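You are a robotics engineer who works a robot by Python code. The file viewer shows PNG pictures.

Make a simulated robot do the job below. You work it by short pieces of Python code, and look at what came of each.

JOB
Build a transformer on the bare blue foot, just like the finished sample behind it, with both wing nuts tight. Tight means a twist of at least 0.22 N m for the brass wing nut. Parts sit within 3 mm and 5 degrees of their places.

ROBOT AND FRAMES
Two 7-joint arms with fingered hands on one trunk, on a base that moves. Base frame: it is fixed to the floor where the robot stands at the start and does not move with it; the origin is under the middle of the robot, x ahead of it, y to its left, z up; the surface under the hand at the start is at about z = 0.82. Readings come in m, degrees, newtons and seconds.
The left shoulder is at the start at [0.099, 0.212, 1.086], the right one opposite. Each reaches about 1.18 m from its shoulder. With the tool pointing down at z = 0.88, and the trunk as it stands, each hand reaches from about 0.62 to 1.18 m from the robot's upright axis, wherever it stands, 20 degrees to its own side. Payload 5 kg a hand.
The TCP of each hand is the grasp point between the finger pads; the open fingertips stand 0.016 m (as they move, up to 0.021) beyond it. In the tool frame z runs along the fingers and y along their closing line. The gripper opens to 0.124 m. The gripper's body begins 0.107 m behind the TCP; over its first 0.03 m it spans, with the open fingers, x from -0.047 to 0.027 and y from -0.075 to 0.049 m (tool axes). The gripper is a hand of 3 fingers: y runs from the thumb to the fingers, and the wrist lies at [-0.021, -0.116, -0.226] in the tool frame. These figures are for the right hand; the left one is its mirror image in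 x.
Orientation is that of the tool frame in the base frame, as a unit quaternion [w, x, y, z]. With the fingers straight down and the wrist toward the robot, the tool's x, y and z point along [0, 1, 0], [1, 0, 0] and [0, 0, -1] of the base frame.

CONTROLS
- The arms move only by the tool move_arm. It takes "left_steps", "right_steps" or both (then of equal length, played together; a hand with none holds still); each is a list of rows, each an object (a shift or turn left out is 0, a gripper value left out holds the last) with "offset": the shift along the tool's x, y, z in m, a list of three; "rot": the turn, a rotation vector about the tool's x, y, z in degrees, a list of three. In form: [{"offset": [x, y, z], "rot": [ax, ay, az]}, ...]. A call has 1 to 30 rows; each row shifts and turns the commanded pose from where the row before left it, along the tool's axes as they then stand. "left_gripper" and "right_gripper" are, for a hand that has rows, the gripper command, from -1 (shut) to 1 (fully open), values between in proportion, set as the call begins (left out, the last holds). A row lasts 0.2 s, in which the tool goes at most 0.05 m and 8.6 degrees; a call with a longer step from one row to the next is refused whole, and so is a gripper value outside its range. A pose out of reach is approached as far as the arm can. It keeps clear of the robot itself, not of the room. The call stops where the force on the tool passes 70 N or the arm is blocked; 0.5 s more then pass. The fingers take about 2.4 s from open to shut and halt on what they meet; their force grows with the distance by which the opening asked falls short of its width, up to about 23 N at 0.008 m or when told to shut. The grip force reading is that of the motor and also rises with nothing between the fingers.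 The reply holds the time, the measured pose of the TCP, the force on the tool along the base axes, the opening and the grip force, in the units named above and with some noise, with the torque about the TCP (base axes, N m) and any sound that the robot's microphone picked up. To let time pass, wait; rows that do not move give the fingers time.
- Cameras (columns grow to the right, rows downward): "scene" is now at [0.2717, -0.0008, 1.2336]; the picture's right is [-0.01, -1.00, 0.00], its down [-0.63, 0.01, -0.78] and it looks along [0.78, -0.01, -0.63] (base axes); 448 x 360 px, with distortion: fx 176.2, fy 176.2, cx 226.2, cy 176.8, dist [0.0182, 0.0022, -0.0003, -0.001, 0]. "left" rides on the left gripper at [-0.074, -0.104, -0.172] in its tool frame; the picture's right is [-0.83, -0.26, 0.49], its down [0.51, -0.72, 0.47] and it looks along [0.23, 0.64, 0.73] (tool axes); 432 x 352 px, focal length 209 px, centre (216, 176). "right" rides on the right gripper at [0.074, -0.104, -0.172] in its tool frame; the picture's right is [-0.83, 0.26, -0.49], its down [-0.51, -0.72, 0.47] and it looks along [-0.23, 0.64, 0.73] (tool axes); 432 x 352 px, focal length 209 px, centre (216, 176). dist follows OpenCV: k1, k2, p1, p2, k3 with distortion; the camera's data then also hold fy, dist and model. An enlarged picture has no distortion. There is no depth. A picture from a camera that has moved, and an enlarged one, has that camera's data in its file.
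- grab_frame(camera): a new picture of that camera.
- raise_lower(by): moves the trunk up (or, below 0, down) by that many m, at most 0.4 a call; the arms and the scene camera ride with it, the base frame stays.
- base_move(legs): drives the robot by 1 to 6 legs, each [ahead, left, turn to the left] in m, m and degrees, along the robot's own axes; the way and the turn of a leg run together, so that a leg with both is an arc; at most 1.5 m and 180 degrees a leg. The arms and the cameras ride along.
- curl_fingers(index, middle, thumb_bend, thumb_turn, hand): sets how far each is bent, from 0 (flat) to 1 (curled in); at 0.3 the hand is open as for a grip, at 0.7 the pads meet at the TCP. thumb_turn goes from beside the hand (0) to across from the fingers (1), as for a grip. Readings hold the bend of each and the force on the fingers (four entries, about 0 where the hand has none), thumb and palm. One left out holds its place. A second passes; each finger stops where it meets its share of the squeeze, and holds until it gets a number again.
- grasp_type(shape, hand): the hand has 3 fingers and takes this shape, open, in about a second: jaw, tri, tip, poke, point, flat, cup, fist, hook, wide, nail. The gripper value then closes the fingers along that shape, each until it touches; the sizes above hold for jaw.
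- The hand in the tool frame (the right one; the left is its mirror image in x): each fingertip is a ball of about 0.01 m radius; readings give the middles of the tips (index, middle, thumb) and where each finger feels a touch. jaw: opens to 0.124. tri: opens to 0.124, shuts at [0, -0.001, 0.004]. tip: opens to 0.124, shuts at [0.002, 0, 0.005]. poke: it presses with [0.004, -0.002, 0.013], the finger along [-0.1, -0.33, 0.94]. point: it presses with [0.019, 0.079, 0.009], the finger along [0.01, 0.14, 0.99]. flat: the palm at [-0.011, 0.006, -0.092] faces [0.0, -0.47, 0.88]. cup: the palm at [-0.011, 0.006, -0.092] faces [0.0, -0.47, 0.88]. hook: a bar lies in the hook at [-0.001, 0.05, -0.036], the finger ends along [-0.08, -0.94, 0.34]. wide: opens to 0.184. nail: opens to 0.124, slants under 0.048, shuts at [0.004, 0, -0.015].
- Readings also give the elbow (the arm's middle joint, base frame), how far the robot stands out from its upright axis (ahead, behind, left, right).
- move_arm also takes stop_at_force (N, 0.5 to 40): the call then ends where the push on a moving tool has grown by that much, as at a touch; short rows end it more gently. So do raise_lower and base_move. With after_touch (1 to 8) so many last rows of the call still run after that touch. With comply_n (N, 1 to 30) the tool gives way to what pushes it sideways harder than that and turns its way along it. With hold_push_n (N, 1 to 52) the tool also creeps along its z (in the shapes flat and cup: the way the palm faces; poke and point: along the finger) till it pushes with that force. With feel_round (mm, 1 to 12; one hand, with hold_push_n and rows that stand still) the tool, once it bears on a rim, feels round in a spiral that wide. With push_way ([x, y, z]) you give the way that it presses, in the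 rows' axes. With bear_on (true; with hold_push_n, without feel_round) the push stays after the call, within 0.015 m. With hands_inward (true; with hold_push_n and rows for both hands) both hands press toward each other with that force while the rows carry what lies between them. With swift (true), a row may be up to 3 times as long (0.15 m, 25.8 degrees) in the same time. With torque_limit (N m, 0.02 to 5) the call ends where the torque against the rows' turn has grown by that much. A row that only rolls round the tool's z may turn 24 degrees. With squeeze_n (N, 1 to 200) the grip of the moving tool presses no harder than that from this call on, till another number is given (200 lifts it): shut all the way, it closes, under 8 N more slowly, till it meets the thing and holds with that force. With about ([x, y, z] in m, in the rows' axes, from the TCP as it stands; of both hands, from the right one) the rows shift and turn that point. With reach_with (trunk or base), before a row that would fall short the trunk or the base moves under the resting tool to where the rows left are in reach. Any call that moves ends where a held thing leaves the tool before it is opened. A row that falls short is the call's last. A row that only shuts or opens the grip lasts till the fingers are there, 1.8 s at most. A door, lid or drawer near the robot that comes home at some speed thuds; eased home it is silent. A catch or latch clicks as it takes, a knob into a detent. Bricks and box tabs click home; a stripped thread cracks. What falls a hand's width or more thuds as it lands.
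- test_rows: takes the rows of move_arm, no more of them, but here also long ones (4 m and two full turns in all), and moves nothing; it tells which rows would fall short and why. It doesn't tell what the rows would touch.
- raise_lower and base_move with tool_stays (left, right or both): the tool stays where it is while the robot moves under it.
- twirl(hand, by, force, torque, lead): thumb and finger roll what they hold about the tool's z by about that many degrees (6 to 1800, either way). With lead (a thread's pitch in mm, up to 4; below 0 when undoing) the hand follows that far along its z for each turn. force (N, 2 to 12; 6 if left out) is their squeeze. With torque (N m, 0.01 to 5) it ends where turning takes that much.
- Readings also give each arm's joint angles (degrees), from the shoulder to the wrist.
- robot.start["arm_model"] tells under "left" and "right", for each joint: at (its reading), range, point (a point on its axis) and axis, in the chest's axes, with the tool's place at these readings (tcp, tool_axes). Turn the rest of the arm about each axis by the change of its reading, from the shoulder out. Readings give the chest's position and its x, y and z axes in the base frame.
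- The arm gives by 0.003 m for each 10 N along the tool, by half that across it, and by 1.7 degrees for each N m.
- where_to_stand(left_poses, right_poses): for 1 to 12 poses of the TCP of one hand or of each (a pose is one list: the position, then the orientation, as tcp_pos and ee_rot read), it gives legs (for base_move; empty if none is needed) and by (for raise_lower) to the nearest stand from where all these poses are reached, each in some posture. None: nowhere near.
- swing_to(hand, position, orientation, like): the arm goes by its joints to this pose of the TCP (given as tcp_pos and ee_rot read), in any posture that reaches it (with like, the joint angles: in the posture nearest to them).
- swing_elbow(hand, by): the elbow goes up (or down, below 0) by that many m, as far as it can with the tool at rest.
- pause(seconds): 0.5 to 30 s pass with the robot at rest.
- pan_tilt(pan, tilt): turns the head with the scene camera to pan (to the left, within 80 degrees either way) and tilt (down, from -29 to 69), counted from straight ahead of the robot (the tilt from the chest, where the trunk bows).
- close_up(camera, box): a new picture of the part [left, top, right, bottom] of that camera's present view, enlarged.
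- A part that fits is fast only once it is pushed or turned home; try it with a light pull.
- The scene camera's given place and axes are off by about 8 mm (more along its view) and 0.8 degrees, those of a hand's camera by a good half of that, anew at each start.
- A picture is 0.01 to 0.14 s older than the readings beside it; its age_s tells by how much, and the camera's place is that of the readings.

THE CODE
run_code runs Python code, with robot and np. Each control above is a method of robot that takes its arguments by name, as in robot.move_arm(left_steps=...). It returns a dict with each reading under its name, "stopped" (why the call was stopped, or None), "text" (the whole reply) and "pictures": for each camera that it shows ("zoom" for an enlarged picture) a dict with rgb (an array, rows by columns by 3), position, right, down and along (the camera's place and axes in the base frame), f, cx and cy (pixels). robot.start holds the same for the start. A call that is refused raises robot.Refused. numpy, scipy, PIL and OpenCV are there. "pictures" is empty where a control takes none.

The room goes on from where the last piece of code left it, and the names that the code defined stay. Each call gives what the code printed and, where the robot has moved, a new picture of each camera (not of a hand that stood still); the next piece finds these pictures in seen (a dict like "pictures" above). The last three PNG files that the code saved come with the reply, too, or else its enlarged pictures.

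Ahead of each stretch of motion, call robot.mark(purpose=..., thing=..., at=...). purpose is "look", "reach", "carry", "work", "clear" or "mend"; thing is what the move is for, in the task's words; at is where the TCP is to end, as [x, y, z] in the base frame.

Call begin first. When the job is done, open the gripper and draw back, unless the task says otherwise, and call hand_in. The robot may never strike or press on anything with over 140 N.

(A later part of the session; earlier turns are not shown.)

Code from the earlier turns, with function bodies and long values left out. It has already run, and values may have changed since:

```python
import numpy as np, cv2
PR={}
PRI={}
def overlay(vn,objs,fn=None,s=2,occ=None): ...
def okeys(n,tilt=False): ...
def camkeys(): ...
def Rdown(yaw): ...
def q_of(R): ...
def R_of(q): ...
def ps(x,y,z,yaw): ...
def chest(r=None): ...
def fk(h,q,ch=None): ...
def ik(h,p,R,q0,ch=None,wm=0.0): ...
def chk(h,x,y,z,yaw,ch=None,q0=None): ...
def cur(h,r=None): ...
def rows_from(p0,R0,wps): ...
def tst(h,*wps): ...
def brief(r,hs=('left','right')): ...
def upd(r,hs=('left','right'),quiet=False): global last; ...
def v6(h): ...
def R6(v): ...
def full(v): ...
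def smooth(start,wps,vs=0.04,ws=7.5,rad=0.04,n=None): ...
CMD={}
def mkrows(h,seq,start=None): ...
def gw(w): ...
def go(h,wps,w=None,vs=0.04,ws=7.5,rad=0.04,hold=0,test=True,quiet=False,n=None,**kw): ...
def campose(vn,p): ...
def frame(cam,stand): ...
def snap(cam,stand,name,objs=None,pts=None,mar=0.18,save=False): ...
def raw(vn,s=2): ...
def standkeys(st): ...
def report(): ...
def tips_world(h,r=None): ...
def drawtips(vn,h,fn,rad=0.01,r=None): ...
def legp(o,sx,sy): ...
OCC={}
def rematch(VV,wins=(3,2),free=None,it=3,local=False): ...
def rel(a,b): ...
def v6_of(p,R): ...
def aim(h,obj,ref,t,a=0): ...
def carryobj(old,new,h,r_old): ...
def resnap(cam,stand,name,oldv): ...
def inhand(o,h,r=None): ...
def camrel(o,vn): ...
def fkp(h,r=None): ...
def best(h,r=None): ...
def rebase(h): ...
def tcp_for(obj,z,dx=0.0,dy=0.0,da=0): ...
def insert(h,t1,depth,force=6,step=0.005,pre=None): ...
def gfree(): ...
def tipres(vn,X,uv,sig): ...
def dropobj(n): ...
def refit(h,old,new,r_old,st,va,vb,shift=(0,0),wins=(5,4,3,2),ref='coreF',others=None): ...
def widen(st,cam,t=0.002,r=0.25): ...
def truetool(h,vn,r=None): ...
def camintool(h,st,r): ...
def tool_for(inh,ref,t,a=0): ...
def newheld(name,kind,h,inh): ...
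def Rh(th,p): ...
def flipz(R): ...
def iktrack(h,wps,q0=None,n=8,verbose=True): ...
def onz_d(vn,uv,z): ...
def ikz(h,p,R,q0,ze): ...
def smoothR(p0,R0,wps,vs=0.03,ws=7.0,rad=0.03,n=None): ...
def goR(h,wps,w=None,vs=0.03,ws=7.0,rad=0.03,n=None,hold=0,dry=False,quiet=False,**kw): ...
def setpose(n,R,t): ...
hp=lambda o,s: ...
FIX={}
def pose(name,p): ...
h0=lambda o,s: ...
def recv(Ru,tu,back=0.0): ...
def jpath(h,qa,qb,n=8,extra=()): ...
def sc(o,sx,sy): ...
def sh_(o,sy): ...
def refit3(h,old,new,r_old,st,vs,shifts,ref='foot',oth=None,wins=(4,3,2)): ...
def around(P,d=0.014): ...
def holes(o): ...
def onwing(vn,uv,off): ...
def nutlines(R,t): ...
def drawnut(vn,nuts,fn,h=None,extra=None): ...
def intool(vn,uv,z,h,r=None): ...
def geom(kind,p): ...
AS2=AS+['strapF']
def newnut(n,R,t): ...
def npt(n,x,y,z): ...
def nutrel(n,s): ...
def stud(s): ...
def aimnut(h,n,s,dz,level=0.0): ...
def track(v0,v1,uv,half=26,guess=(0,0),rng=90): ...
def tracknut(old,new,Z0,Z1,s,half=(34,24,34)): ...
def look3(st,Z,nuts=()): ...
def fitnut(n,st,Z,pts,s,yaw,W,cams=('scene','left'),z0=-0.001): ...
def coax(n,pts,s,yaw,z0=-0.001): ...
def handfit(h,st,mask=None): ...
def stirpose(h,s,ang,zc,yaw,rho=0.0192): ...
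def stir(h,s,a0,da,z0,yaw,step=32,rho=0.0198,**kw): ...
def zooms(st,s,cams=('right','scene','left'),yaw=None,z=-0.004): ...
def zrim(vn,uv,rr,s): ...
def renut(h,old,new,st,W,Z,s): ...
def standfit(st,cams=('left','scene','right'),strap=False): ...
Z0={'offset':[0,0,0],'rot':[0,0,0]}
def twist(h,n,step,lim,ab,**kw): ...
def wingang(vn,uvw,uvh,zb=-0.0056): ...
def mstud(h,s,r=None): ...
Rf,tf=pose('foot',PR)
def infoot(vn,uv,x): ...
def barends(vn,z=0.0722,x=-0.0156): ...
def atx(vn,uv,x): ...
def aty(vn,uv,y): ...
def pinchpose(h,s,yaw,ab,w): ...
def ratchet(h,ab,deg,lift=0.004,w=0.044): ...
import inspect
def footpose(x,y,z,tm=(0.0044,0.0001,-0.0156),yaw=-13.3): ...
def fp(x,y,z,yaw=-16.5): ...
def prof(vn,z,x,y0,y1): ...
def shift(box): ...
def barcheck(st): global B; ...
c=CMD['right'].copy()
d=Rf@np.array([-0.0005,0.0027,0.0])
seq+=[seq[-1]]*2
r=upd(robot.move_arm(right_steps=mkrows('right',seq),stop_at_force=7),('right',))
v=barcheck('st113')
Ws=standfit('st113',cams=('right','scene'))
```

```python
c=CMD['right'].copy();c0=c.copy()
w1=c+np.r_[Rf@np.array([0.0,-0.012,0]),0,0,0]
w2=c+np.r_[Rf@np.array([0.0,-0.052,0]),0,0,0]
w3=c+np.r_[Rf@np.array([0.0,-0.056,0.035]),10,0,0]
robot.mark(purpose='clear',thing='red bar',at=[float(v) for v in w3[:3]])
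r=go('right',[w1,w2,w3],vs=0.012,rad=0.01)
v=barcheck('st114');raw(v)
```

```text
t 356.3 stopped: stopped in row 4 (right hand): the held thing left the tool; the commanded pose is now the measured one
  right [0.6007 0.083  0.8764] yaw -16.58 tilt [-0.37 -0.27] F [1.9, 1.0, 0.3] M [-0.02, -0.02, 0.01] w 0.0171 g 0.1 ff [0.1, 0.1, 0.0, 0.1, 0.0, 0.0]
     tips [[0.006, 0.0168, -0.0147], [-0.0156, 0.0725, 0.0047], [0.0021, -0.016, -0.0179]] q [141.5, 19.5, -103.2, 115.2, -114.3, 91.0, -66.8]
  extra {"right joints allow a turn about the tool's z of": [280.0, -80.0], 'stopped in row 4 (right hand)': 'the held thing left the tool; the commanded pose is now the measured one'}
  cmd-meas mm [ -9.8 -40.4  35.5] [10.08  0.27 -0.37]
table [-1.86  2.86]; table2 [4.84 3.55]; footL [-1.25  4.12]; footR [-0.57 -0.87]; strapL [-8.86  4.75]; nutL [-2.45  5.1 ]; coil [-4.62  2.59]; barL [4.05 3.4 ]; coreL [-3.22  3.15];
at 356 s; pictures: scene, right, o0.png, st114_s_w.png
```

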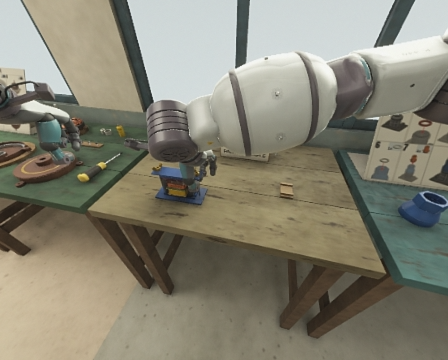

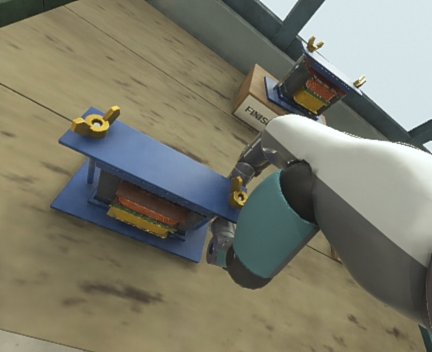

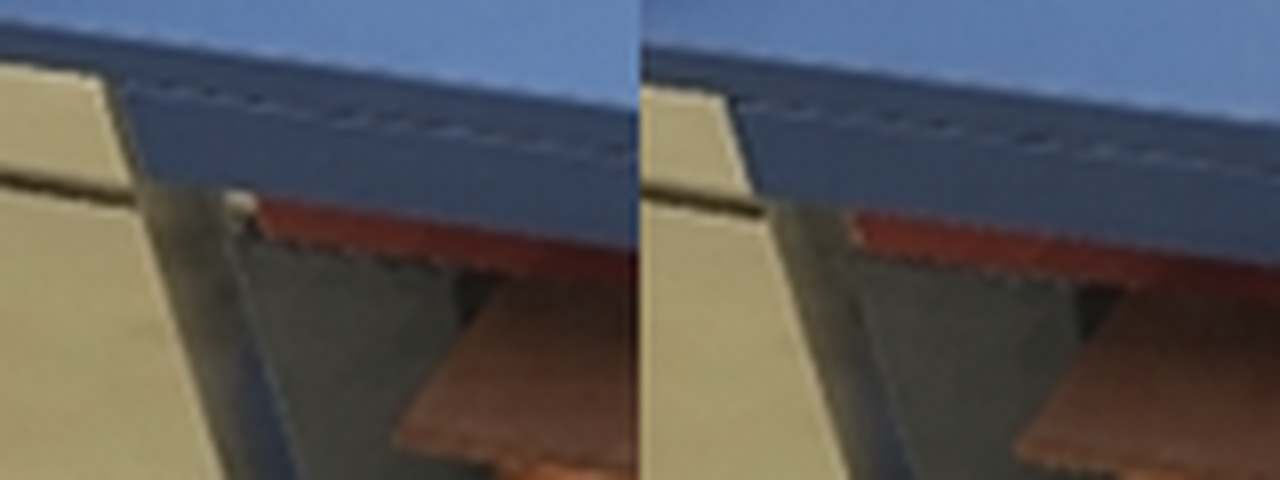

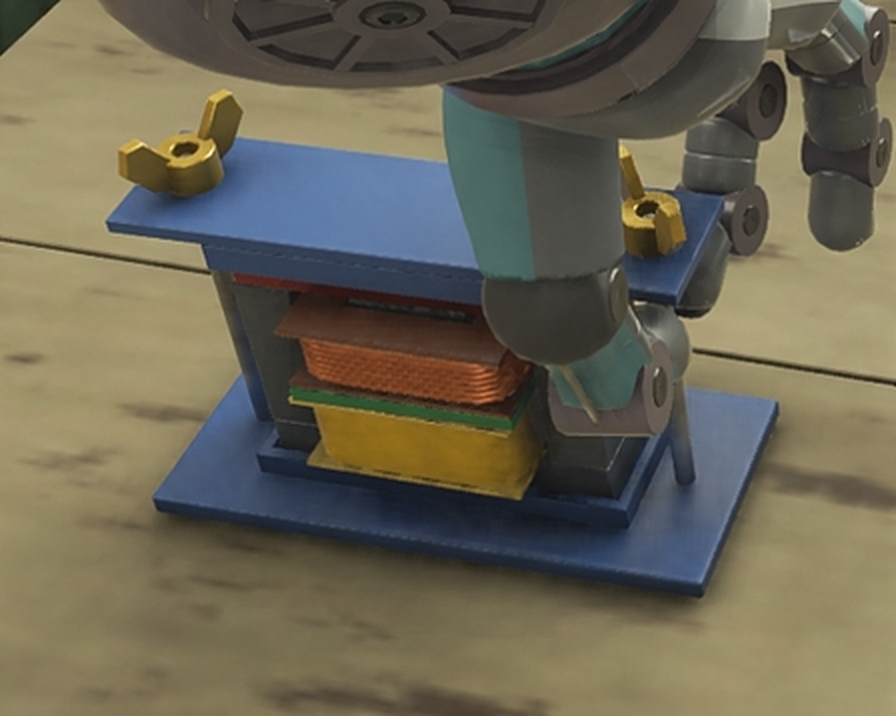

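```python
c=v6('right');CMD['right']=c.copy()
r=go('right',[w2,w3],vs=0.014,rad=0.01)
v=barcheck('st115');raw(v)
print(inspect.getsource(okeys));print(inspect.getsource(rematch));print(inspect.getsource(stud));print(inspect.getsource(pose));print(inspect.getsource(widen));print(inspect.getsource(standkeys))
```

```text
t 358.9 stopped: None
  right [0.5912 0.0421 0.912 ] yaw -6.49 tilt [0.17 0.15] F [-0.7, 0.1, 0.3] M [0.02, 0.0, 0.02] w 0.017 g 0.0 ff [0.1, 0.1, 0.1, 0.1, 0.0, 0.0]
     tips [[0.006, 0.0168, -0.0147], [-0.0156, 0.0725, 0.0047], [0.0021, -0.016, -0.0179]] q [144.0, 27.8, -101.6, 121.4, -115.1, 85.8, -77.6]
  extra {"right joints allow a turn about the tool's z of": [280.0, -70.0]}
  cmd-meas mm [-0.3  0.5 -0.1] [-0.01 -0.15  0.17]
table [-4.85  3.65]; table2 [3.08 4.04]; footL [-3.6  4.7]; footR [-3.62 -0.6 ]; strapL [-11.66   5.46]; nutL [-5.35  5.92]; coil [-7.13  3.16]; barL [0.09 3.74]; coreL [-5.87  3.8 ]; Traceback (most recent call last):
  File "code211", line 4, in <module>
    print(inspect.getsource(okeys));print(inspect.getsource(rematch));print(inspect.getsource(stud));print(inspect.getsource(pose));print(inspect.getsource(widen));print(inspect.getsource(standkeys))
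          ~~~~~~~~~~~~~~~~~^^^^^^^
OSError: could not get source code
at 359 s; pictures: scene, right, o0.png, st115_s_w.png
```

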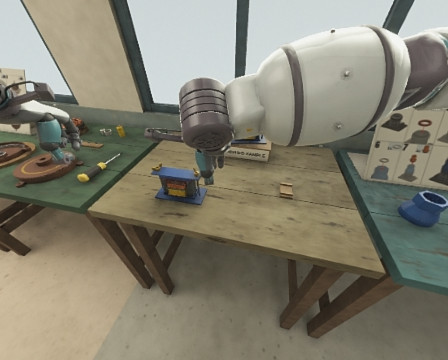

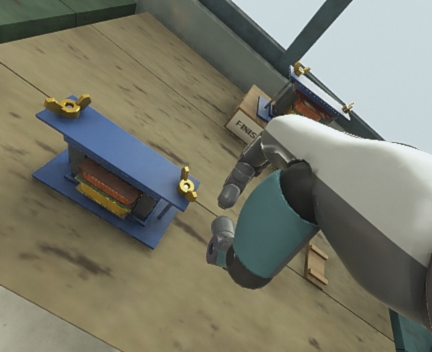

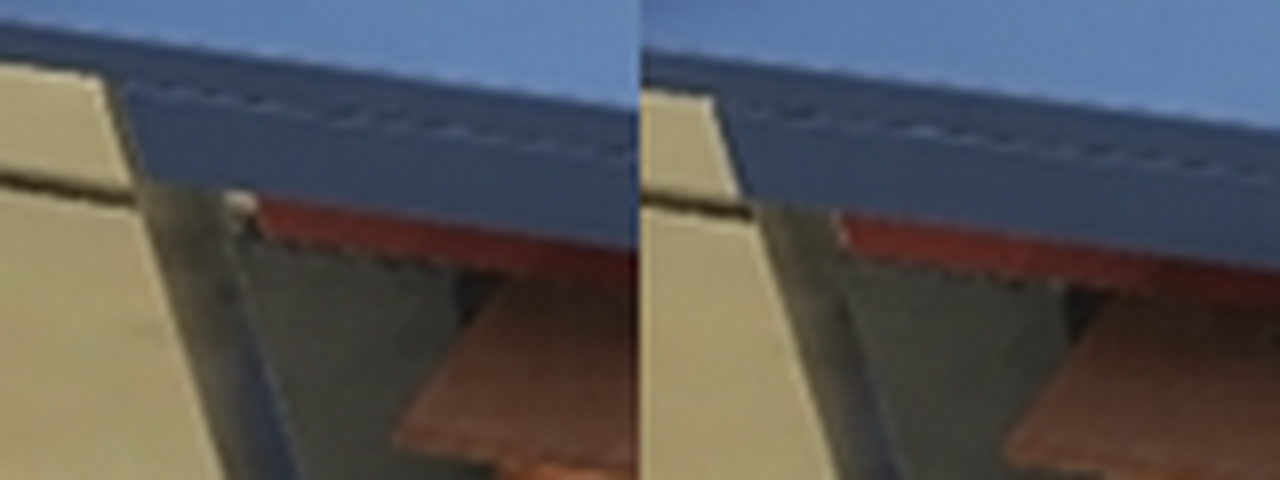

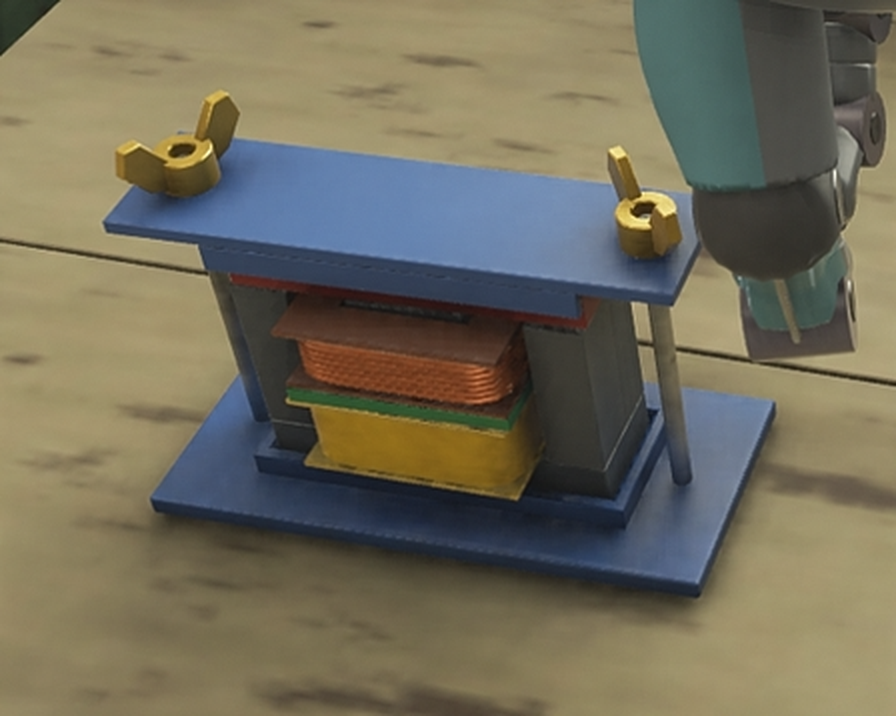

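```python
for o in AS2: print(o,{k:round(PR[k],5) for k in PR if k.startswith(o+'.')}, okeys(o,True))
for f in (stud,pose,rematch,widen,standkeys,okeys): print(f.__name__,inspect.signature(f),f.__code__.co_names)
print(standkeys('st113'),[ (k,round(PR[k],5)) for k in standkeys('st113')])
print([ (k,round(PR[k],5)) for k in standkeys('st105')])
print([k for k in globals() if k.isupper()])
```

```text
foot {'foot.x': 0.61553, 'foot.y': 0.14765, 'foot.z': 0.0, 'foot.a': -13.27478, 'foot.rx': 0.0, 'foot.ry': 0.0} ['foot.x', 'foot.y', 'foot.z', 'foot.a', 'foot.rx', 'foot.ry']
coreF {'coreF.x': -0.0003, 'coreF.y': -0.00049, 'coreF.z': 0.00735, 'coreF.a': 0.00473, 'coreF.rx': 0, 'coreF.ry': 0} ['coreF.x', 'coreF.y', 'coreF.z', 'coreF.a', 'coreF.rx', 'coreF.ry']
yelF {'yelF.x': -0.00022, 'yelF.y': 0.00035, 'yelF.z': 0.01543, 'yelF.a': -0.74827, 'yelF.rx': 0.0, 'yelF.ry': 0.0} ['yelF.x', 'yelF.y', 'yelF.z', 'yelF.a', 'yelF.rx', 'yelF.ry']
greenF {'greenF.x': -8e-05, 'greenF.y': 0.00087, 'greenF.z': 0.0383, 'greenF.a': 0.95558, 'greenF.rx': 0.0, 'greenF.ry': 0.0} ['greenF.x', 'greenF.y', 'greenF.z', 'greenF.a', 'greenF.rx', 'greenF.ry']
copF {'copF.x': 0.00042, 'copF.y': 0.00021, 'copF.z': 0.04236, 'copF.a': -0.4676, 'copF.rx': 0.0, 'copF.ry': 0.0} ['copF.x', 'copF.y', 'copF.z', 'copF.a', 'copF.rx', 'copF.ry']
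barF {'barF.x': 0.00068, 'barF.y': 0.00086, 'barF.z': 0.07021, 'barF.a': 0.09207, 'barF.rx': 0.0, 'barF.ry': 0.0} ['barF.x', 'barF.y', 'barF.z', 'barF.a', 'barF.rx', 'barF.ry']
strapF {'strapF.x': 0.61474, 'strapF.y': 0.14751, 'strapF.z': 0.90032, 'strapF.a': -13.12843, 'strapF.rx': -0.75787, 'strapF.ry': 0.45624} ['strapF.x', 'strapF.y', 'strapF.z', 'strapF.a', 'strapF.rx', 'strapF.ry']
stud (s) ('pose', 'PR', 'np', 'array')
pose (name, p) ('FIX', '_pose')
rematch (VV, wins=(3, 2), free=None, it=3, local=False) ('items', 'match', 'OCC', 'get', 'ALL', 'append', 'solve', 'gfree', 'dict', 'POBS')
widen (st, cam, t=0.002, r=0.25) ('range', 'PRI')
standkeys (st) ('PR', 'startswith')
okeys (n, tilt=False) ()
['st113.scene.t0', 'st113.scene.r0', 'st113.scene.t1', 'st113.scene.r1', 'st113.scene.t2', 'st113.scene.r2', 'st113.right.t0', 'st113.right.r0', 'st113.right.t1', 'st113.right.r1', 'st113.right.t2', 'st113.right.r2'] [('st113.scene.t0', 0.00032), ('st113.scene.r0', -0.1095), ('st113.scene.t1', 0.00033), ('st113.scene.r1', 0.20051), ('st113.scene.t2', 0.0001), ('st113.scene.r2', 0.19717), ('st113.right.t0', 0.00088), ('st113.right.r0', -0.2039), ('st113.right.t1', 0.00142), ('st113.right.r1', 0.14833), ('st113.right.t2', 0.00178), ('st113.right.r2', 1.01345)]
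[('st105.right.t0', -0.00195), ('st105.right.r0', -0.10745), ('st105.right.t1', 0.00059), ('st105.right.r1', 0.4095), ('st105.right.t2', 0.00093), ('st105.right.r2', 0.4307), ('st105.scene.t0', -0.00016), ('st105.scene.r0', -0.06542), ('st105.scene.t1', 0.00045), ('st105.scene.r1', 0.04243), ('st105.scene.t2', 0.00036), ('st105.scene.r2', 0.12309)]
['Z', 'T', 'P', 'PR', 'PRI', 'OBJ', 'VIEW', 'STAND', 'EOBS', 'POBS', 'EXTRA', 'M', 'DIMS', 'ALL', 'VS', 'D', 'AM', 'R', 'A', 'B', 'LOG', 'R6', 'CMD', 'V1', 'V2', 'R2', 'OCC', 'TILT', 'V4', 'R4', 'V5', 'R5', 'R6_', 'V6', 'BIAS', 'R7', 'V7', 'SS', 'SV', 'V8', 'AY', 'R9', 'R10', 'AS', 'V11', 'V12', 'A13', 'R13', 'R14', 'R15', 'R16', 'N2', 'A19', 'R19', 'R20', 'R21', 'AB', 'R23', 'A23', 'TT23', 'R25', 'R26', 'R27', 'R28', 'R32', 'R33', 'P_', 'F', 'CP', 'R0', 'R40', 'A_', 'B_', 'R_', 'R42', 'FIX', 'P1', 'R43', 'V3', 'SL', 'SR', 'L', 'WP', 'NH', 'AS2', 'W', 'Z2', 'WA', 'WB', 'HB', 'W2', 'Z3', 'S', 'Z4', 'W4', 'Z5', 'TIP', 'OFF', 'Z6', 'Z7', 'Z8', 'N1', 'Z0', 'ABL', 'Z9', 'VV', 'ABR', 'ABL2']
at 359 s; pictures: none, as the robot has not moved
```

```python
print(FIX.keys() if hasattr(FIX,'keys') else FIX)
print({k:PRI.get(k) for k in okeys('foot')+okeys('coreF')+okeys('strapF',True)+['st113.scene.t0','st113.scene.r0']})
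PRsave=dict(PR)
PR['barF.y']=-0.0013;PR['coreF.y']=0.0
PR['foot.x']+=0.0008;PR['foot.y']+=0.0012;PR['foot.a']+=0.6
Rf,tf=pose('foot',PR);ts=tf+Rf@np.array([0,0.0009,0.0779])
PR.update({'strapF.x':ts[0],'strapF.y':ts[1],'strapF.z':ts[2],'strapF.a':PR['foot.a']+0.3,'strapF.rx':0.0,'strapF.ry':0.0})
st='st116';Ws=[snap(k,st,'w',objs=['strapF','foot'],mar=0.05) for k in ('right','scene')]
for v in Ws: OCC[v]=AS2
widen(st,'right',0.002,0.35)
fk_=['foot.x','foot.y','foot.a']
for k in fk_: PRI[k]=(PR[k],0.01 if k!='foot.a' else 5) if isinstance(PRI.get('st113.scene.t0'),tuple) else PRI.get(k)
fr=standkeys(st)+fk_+['strapF.x','strapF.y','strapF.a']
rematch({v:AS2 for v in Ws},(8,6,4,3),free=fr,local=True)
rematch({v:AS2 for v in Ws},(3,2),free=fr+['coreF.x','coreF.y','coreF.a','yelF.y','greenF.y','copF.y'],local=True)
Rf,tf=pose('foot',PR);print(tf,PR['foot.a'],stud(1),stud(-1))
for o in AS2[1:]: rel(o,'foot')
print(barends(Ws[1]))
overlay(Ws[0],AS2,'o0');overlay(Ws[1],AS2,'o1')
```

```text
dict_keys(['hand42'])
{'foot.x': (0.62, 0.05), 'foot.y': (0.145, 0.05), 'foot.z': (0.0, 0.05), 'foot.a': (-13.6, 30), 'coreF.x': (0.0, 0.05), 'coreF.y': (0.0, 0.05), 'coreF.z': (0.0075, 0.05), 'coreF.a': (0.0, 30), 'strapF.x': (0.6152522224452209, 0.05), 'strapF.y': (0.14725868217092, 0.05), 'strapF.z': (0.8994300420852165, 0.05), 'strapF.a': (-13.328966225471868, 30), 'strapF.rx': (0.025679616462805192, 5), 'strapF.ry': (0.3214285239588213, 5), 'st113.scene.t0': (0.0, 0.0005), 'st113.scene.r0': (0.0, 0.1)}
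edge med px 1.2037027996076874 n 1193
edge med px 0.739628266603683 n 1204
edge med px 0.5068494943721207 n 1145
edge med px 0.39377753082329114 n 1114
edge med px 0.3340981876804152 n 1112
edge med px 0.3066042527952938 n 1111
[0.6166 0.1504 0.8214] -11.737852529000333 [0.6293 0.2112 0.9183] [0.604  0.0896 0.9183]
coreF in foot [0.15 0.49 7.35] rot [0.   0.   0.04]
yelF in foot [-0.07  0.65 22.77] rot [ 0.   0.  -0.7]
greenF in foot [ 0.07  0.85 45.65] rot [0. 0. 1.]
copF in foot [ 0.57  0.19 49.7 ] rot [ 0.    0.   -0.42]
barF in foot [ 0.68 -1.3  70.21] rot [0.   0.   0.09]
strapF in foot [ 0.58 -3.09 77.9 ] rot [0.   0.   0.59]
(np.float64(-48.7), np.float64(47.2), np.float64(0.36))
at 359 s; pictures: o0.png, o1.png
```

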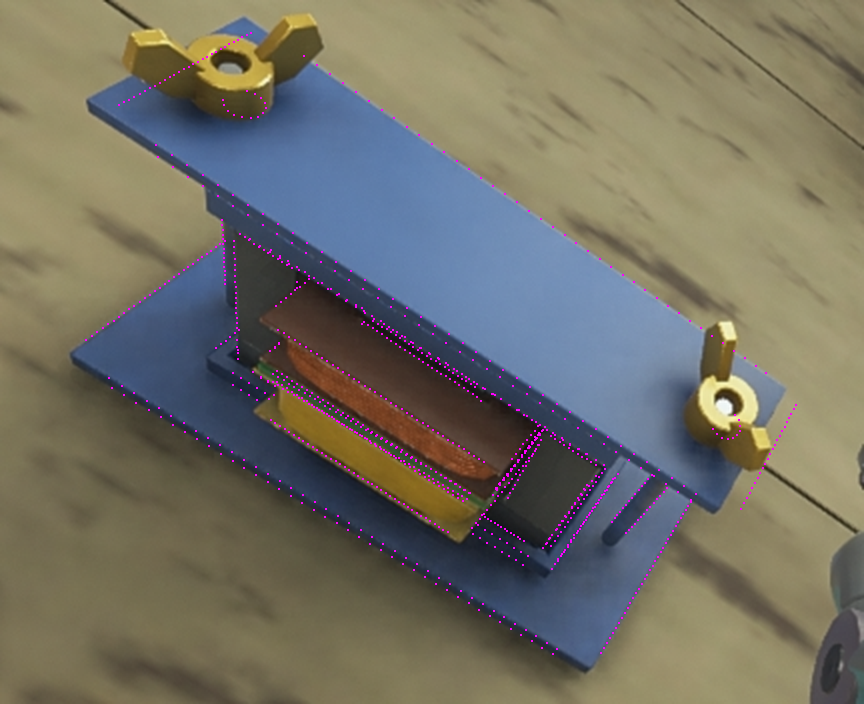

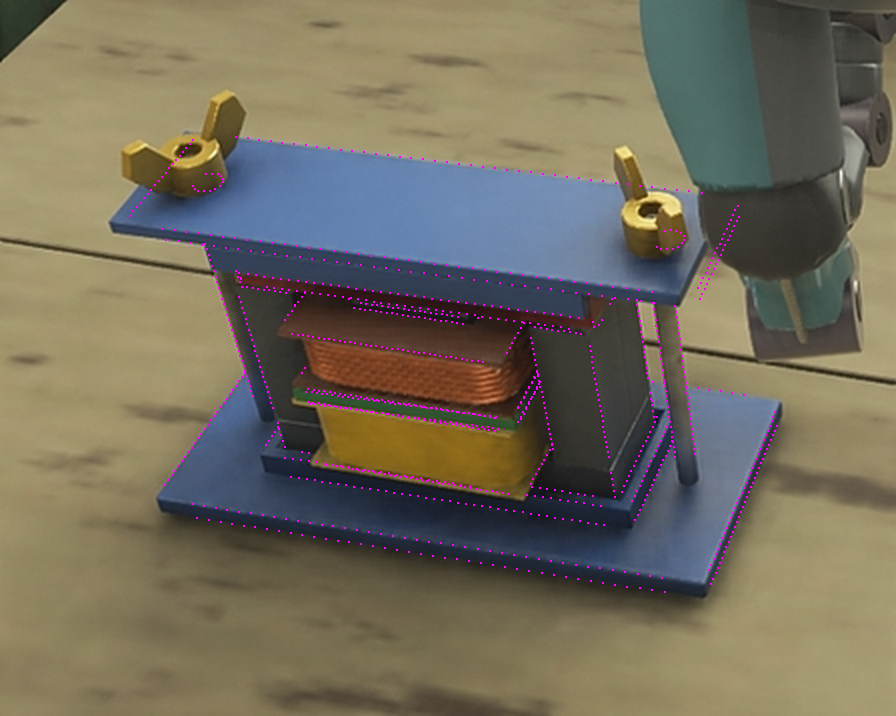

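```python
ts=tf+Rf@np.array([0.0005,0.001,0.0779]);PR.update({'strapF.x':ts[0],'strapF.y':ts[1]});PR['barF.y']=-0.0008
rematch({v:AS2 for v in Ws},(4,3,2),free=fr,local=True)
Rf,tf=pose('foot',PR);print(tf,PR['foot.a'],stud(1),stud(-1))
rel('strapF','foot');print(barends(Ws[1]))
print([(k,round(PR[k],5)) for k in standkeys(st)])
overlay(Ws[0],AS2,'o0');overlay(Ws[1],AS2,'o1')
p,R=truetool('right',Ws[0]);print('err',(p-CMD['right'][:3])*1000)
```

```text
edge med px 0.3506745263067023 n 1151
edge med px 0.3216115856684109 n 1133
edge med px 0.2938102236032805 n 1121
[0.6167 0.1504 0.8214] -11.733387514433772 [0.6293 0.2111 0.9183] [0.6041 0.0896 0.9183]
strapF in foot [ 0.51  1.13 77.9 ] rot [0.   0.   0.58]
(np.float64(-48.7), np.float64(47.2), np.float64(0.36))
[('st116.right.t0', -0.00038), ('st116.right.r0', -0.03673), ('st116.right.t1', 0.00064), ('st116.right.r1', -0.08084), ('st116.right.t2', 0.00221), ('st116.right.r2', -0.11911), ('st116.scene.t0', -3e-05), ('st116.scene.r0', -0.01597), ('st116.scene.t1', 7e-05), ('st116.scene.r1', 0.00194), ('st116.scene.t2', -1e-05), ('st116.scene.r2', -0.00551)]
err [ 0.9701 -1.0081 -2.183 ]
at 359 s; pictures: o0.png, o1.png
```

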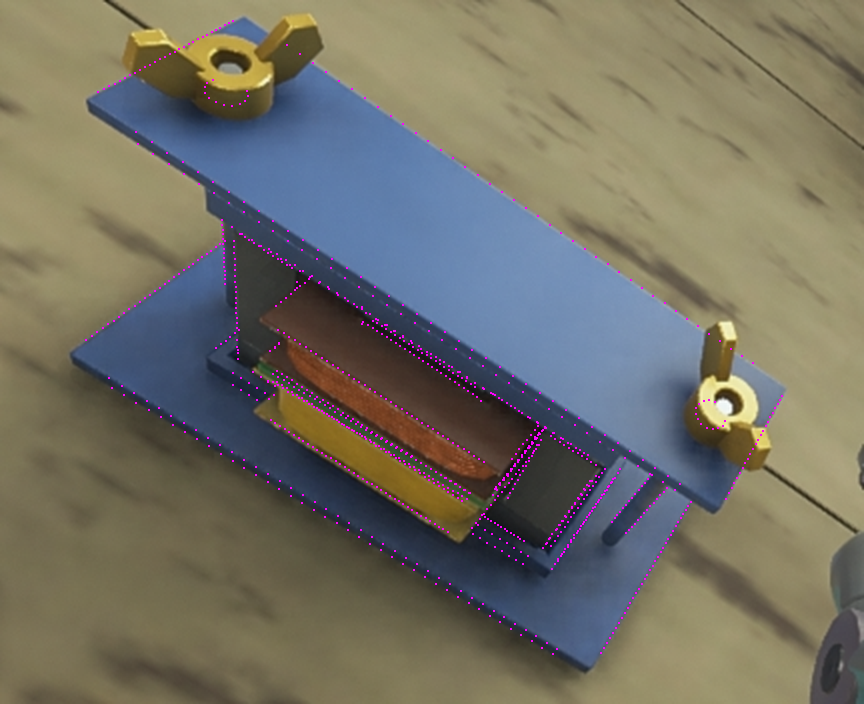

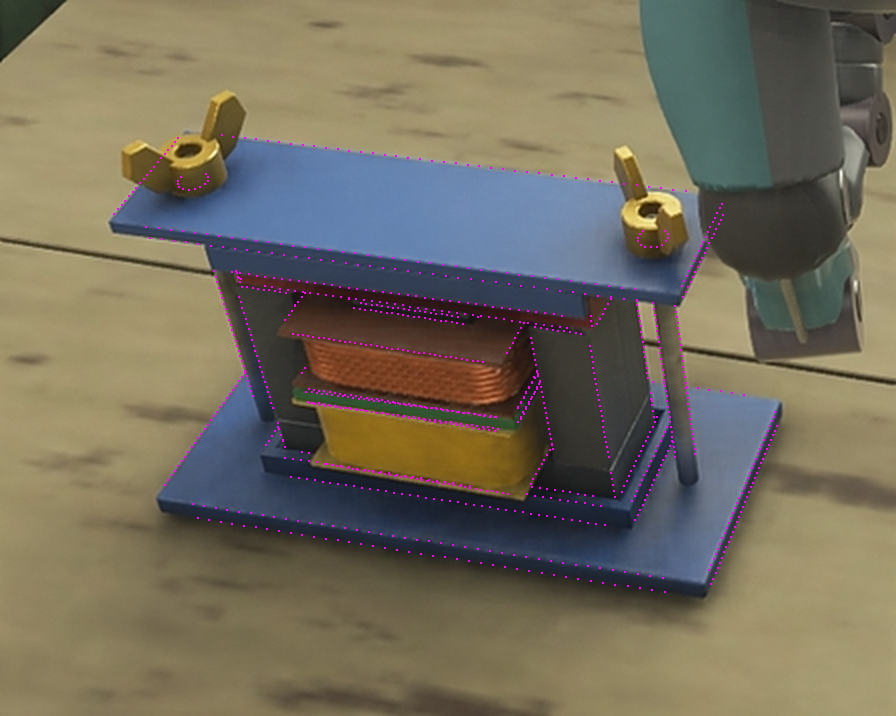

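```python
ABR=[0.0044,-0.002,-0.0105]
tp=pinchpose('right',-1,62,ABR,Ws[0]);print(tp)
robot.mark(purpose='reach',thing='right brass wing nut',at=[float(v) for v in tp[:3]])
c=CMD['right']
r=go('right',[c+np.r_[0.001,0.004,0.026,14,0,0],tp+np.r_[0,0,0.028,0,0,0]],w=0.032,vs=0.02,ws=7,rad=0.015,hold=1)
print(r['right_bend'])
Ws=standfit('st117',cams=('right','scene'))
Zs=zooms('st117',-1,cams=('right','scene'))
p,R=truetool('right',Ws[0]);print('err',(p-CMD['right'][:3])*1000,'stud in tool',R.T@(stud(-1)-p)*1000)
```

```text
[ 0.6079  0.0903  0.9099 62.      0.      0.    ]
t 361.8 stopped: None
  right [0.607  0.0898 0.9385] yaw 61.65 tilt [ 0.11 -0.03] F [0.3, 0.2, 0.4] M [-0.01, -0.01, 0.03] w 0.0317 g 0.0 ff [0.1, 0.0, 0.0, 0.0, 0.0, 0.0]
     tips [[0.0053, 0.0266, -0.0149], [-0.013, -0.0043, -0.0571], [0.003, -0.0269, -0.0158]] q [139.1, 33.3, -95.4, 110.5, -90.6, 52.2, -161.2]
  extra {"right joints allow a turn about the tool's z of": [350.0, 0.0]}
  cmd-meas mm [ 0.9  0.5 -0.6] [0.35 0.03 0.11]
[0.71, 0.93, 0.5, 1.0]
edge med px 0.2712005631321765 n 1005
err [-0.6292  0.6099 -1.2261] stud in tool [ 2.2659 -2.632  18.4589]
at 362 s; pictures: scene, right, o0.png, o1.png
```

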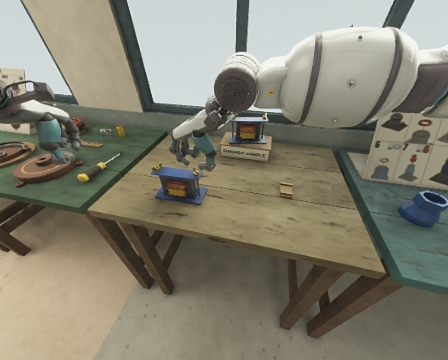

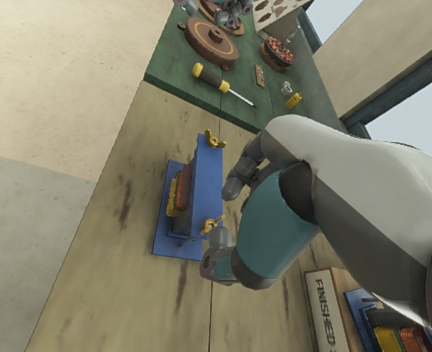

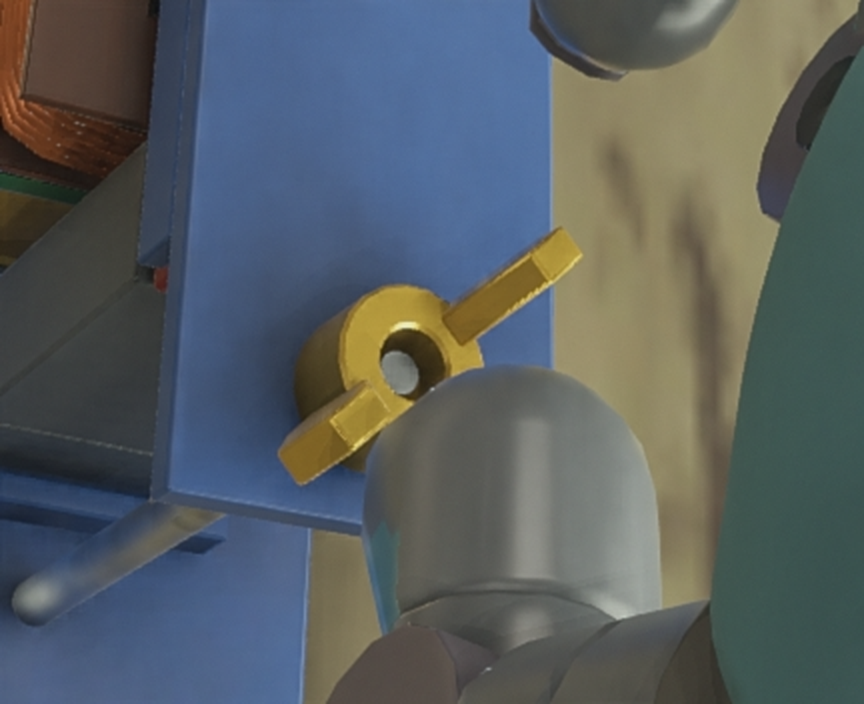

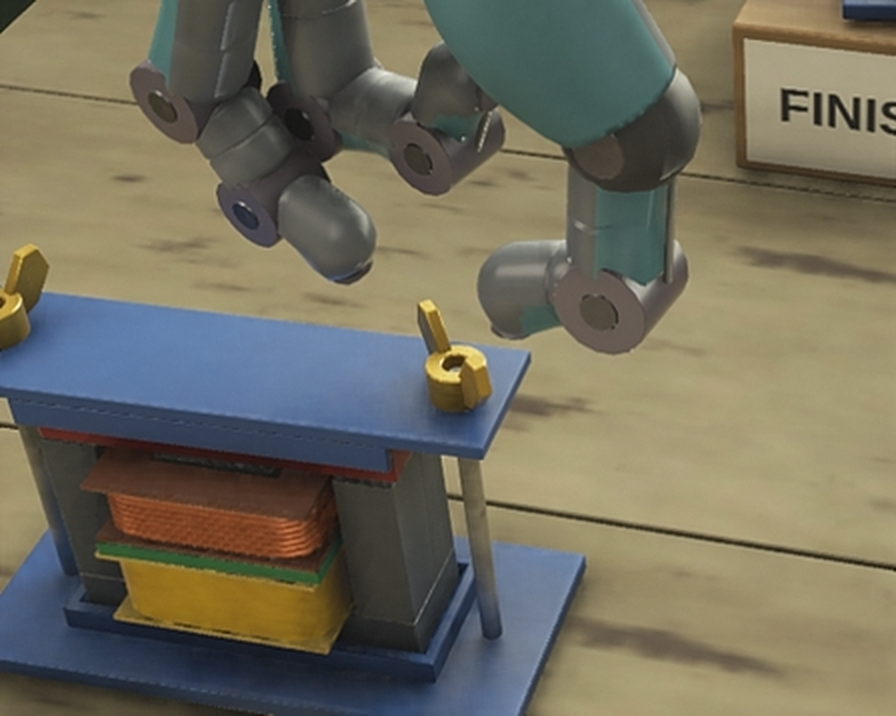

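```python
print(wingang(Zs[0],(560,245),(408,350)))
tp=pinchpose('right',-1,62,ABR,Ws[0])+np.r_[0,0,0.0015,0,0,0];print(tp)
r=go('right',[tp+np.r_[0,0,0.018,0,0,0],tp],vs=0.005,rad=0.005,stop_at_force=5)
Ws=standfit('st118',cams=('right','scene'))
Zs=zooms('st118',-1,cams=('right','scene'))
p,R=truetool('right',Ws[0]);print('err',(p-CMD['right'][:3])*1000,'stud in tool',R.T@(stud(-1)-p)*1000)
```

```text
(29.4, 14.4)
[ 0.6095  0.0887  0.9105 62.      0.      0.    ]
t 363.8 stopped: None
  right [0.6088 0.0872 0.9121] yaw 61.51 tilt [0.14 0.08] F [0.4, -0.5, 0.4] M [0.01, 0.01, -0.01] w 0.0317 g 0.0 ff [0.1, 0.0, 0.0, 0.0, 0.0, 0.0]
     tips [[0.0053, 0.0266, -0.0149], [-0.013, -0.0043, -0.0571], [0.003, -0.0269, -0.0158]] q [138.1, 33.5, -97.1, 110.9, -92.8, 50.4, -160.5]
  extra {"right joints allow a turn about the tool's z of": [350.0, 0.0]}
  cmd-meas mm [ 0.7  1.5 -1.6] [ 0.49 -0.08  0.14]
edge med px 0.26082012386491205 n 979
err [ 0.7082 -1.764   0.5553] stud in tool [ 6.6751 -0.5661 -7.2348]
at 364 s; pictures: scene, right, o0.png, o1.png
```

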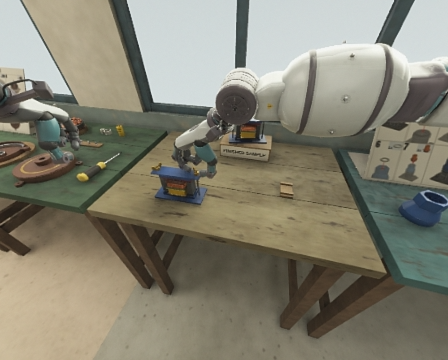

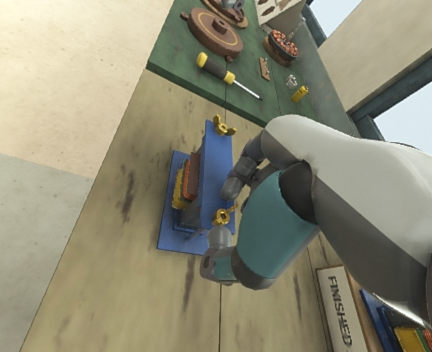

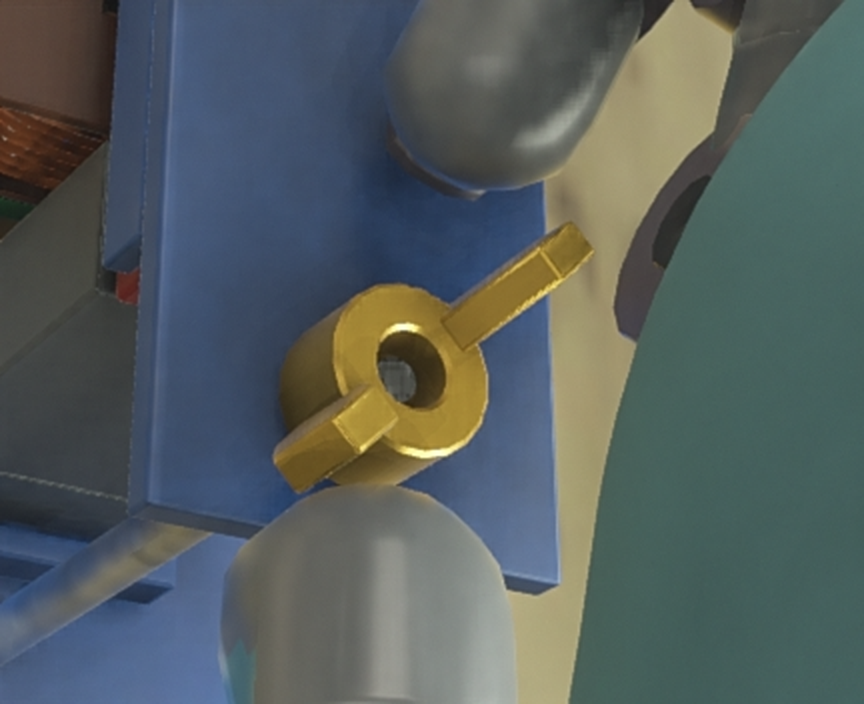

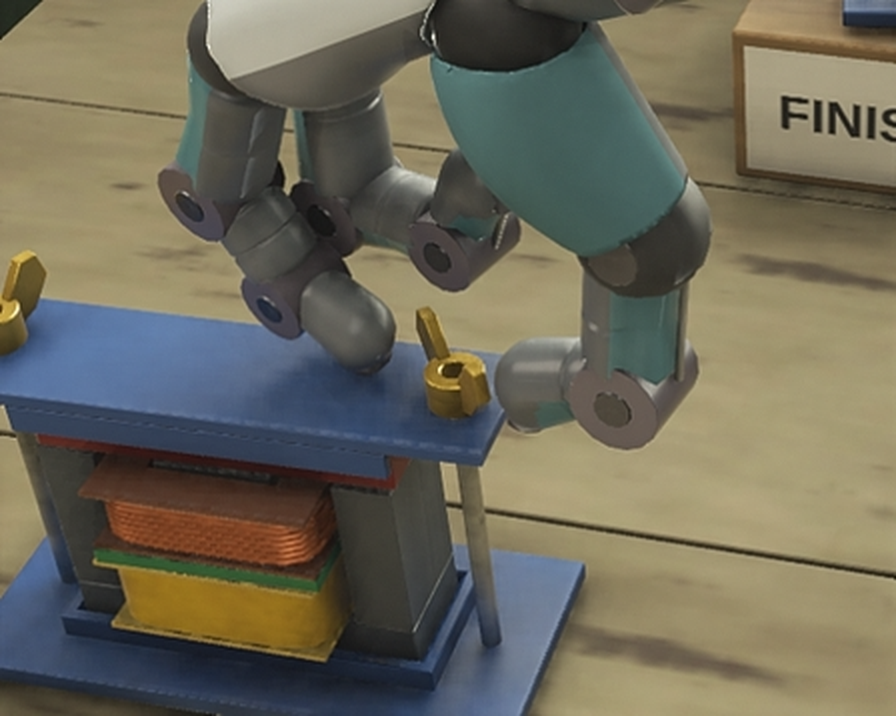

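```python
robot.mark(purpose='work',thing='right brass wing nut (tighten)',at=[0.608,0.0895,0.908])
rows=[{'offset':[0.001,0.0006,0.0014],'rot':[0,0,0]}]*2+[Z0]*5
r=upd(robot.move_arm(right_steps=rows,right_gripper=-1,squeeze_n=13),('right',))
print(mstud('right',-1))
Ws=standfit('st119',cams=('right','scene'))
Zs=zooms('st119',-1,cams=('right','scene'))
p,R=truetool('right',Ws[0]);print('stud in tool',R.T@(stud(-1)-p)*1000)
```

```text
t 365.7 stopped: None
  right [0.609  0.0912 0.9085] yaw 61.65 tilt [0.14 0.08] F [3.9, 1.6, 0.2] M [0.03, 0.06, 0.04] w 0.0123 g 13.1 ff [5.7, 0.1, 0.0, 0.0, 2.9, 0.0]
     tips [[0.0061, 0.0109, -0.0148], [-0.0128, -0.0049, -0.0639], [0.003, -0.0204, -0.018]] q [137.9, 33.2, -97.2, 110.8, -93.0, 50.2, -160.4]
  extra {'left_mean force': [-0.22, 0.17, 0.0], 'right_mean force': [1.63, 0.15, 0.22], 'right_touch': [[0.0024, 0.0034, -0.0121], None, [0.0102, -0.0157, -0.0172]], "right joints allow a turn about the tool's z of": [350.0, 0.0]}
0.042
edge med px 0.27862324927618637 n 969
stud in tool [  4.6695  -4.6888 -10.4727]
at 366 s; pictures: scene, right, o0.png, o1.png
```

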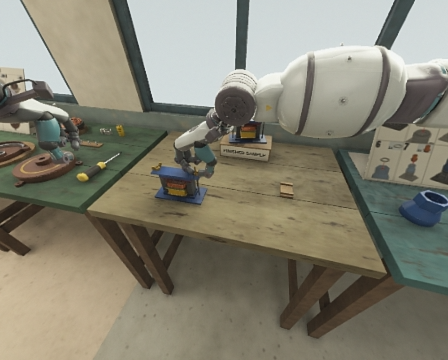

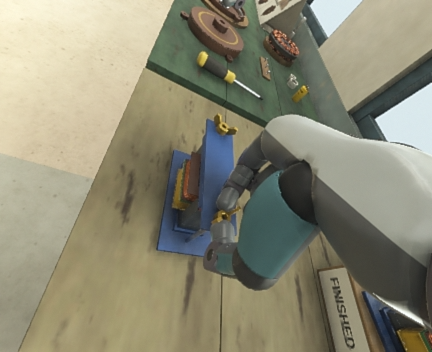

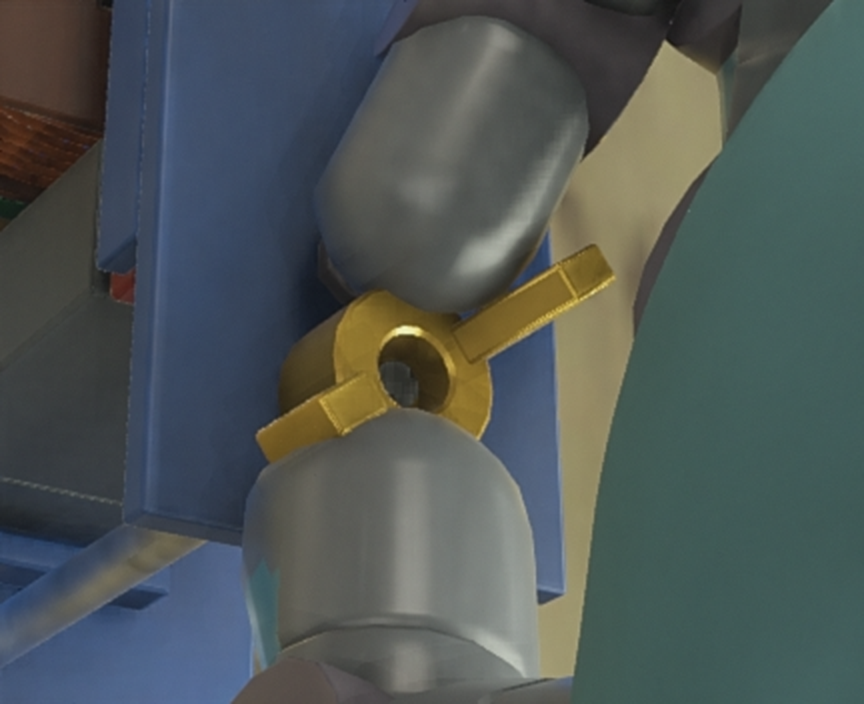

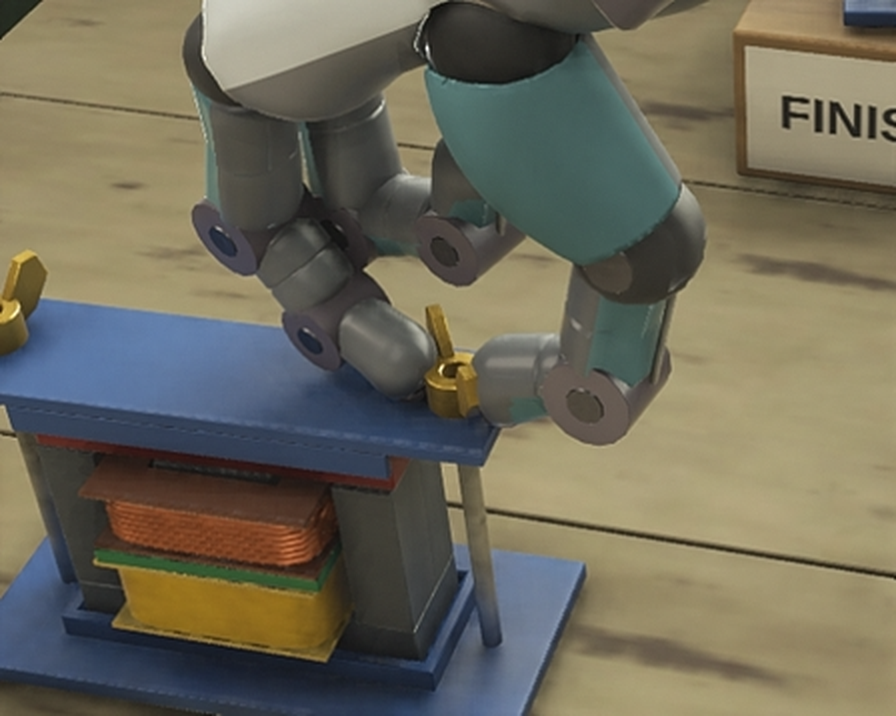

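```python
AB=[0.0046,-0.004,-0.0105]
steps=[3,5]+[7]*18+[5,3]
rows=[{'offset':[0,0,s_/360*0.001],'rot':[0,0,s_]} for s_ in steps]
r=upd(robot.move_arm(right_steps=rows,about=AB,torque_limit=0.25),('right',))
print(mstud('right',-1),[l for l in r['text'].split('\n') if 'sound' in l or 'torque' in l])
Ws=standfit('st120',cams=('right','scene'));print(barends(Ws[1]))
Zs=zooms('st120',-1,cams=('right','scene'))
p,R=truetool('right',Ws[0]);print('stud in tool',R.T@(stud(-1)-p)*1000)
```

```text
t 370.8 stopped: None
  right [0.5987 0.0838 0.9078] yaw -80.13 tilt [-0.02  0.23] F [6.6, -2.5, -1.1] M [0.01, 0.04, 0.09] w 0.0061 g 13.0 ff [16.5, 0.0, 0.1, 0.0, 11.2, 0.0]
     tips [[0.0054, 0.0086, -0.014], [-0.0126, -0.0022, -0.0713], [0.0014, -0.0204, -0.0165]] q [148.6, 6.0, -108.5, 95.6, -79.4, 108.2, -17.2]
  extra {'right_touch': [[0.0015, 0.0013, -0.0078], None, [0.0044, -0.014, -0.0118]], "right joints allow a turn about the tool's z of": [210.0, -150.0]}
0.141 []
edge med px 0.4470843364985039 n 874
(np.float64(-48.0), np.float64(47.9), np.float64(0.36))
stud in tool [  5.3339  -4.5933 -11.8324]
at 371 s; pictures: scene, right, o0.png, o1.png
```

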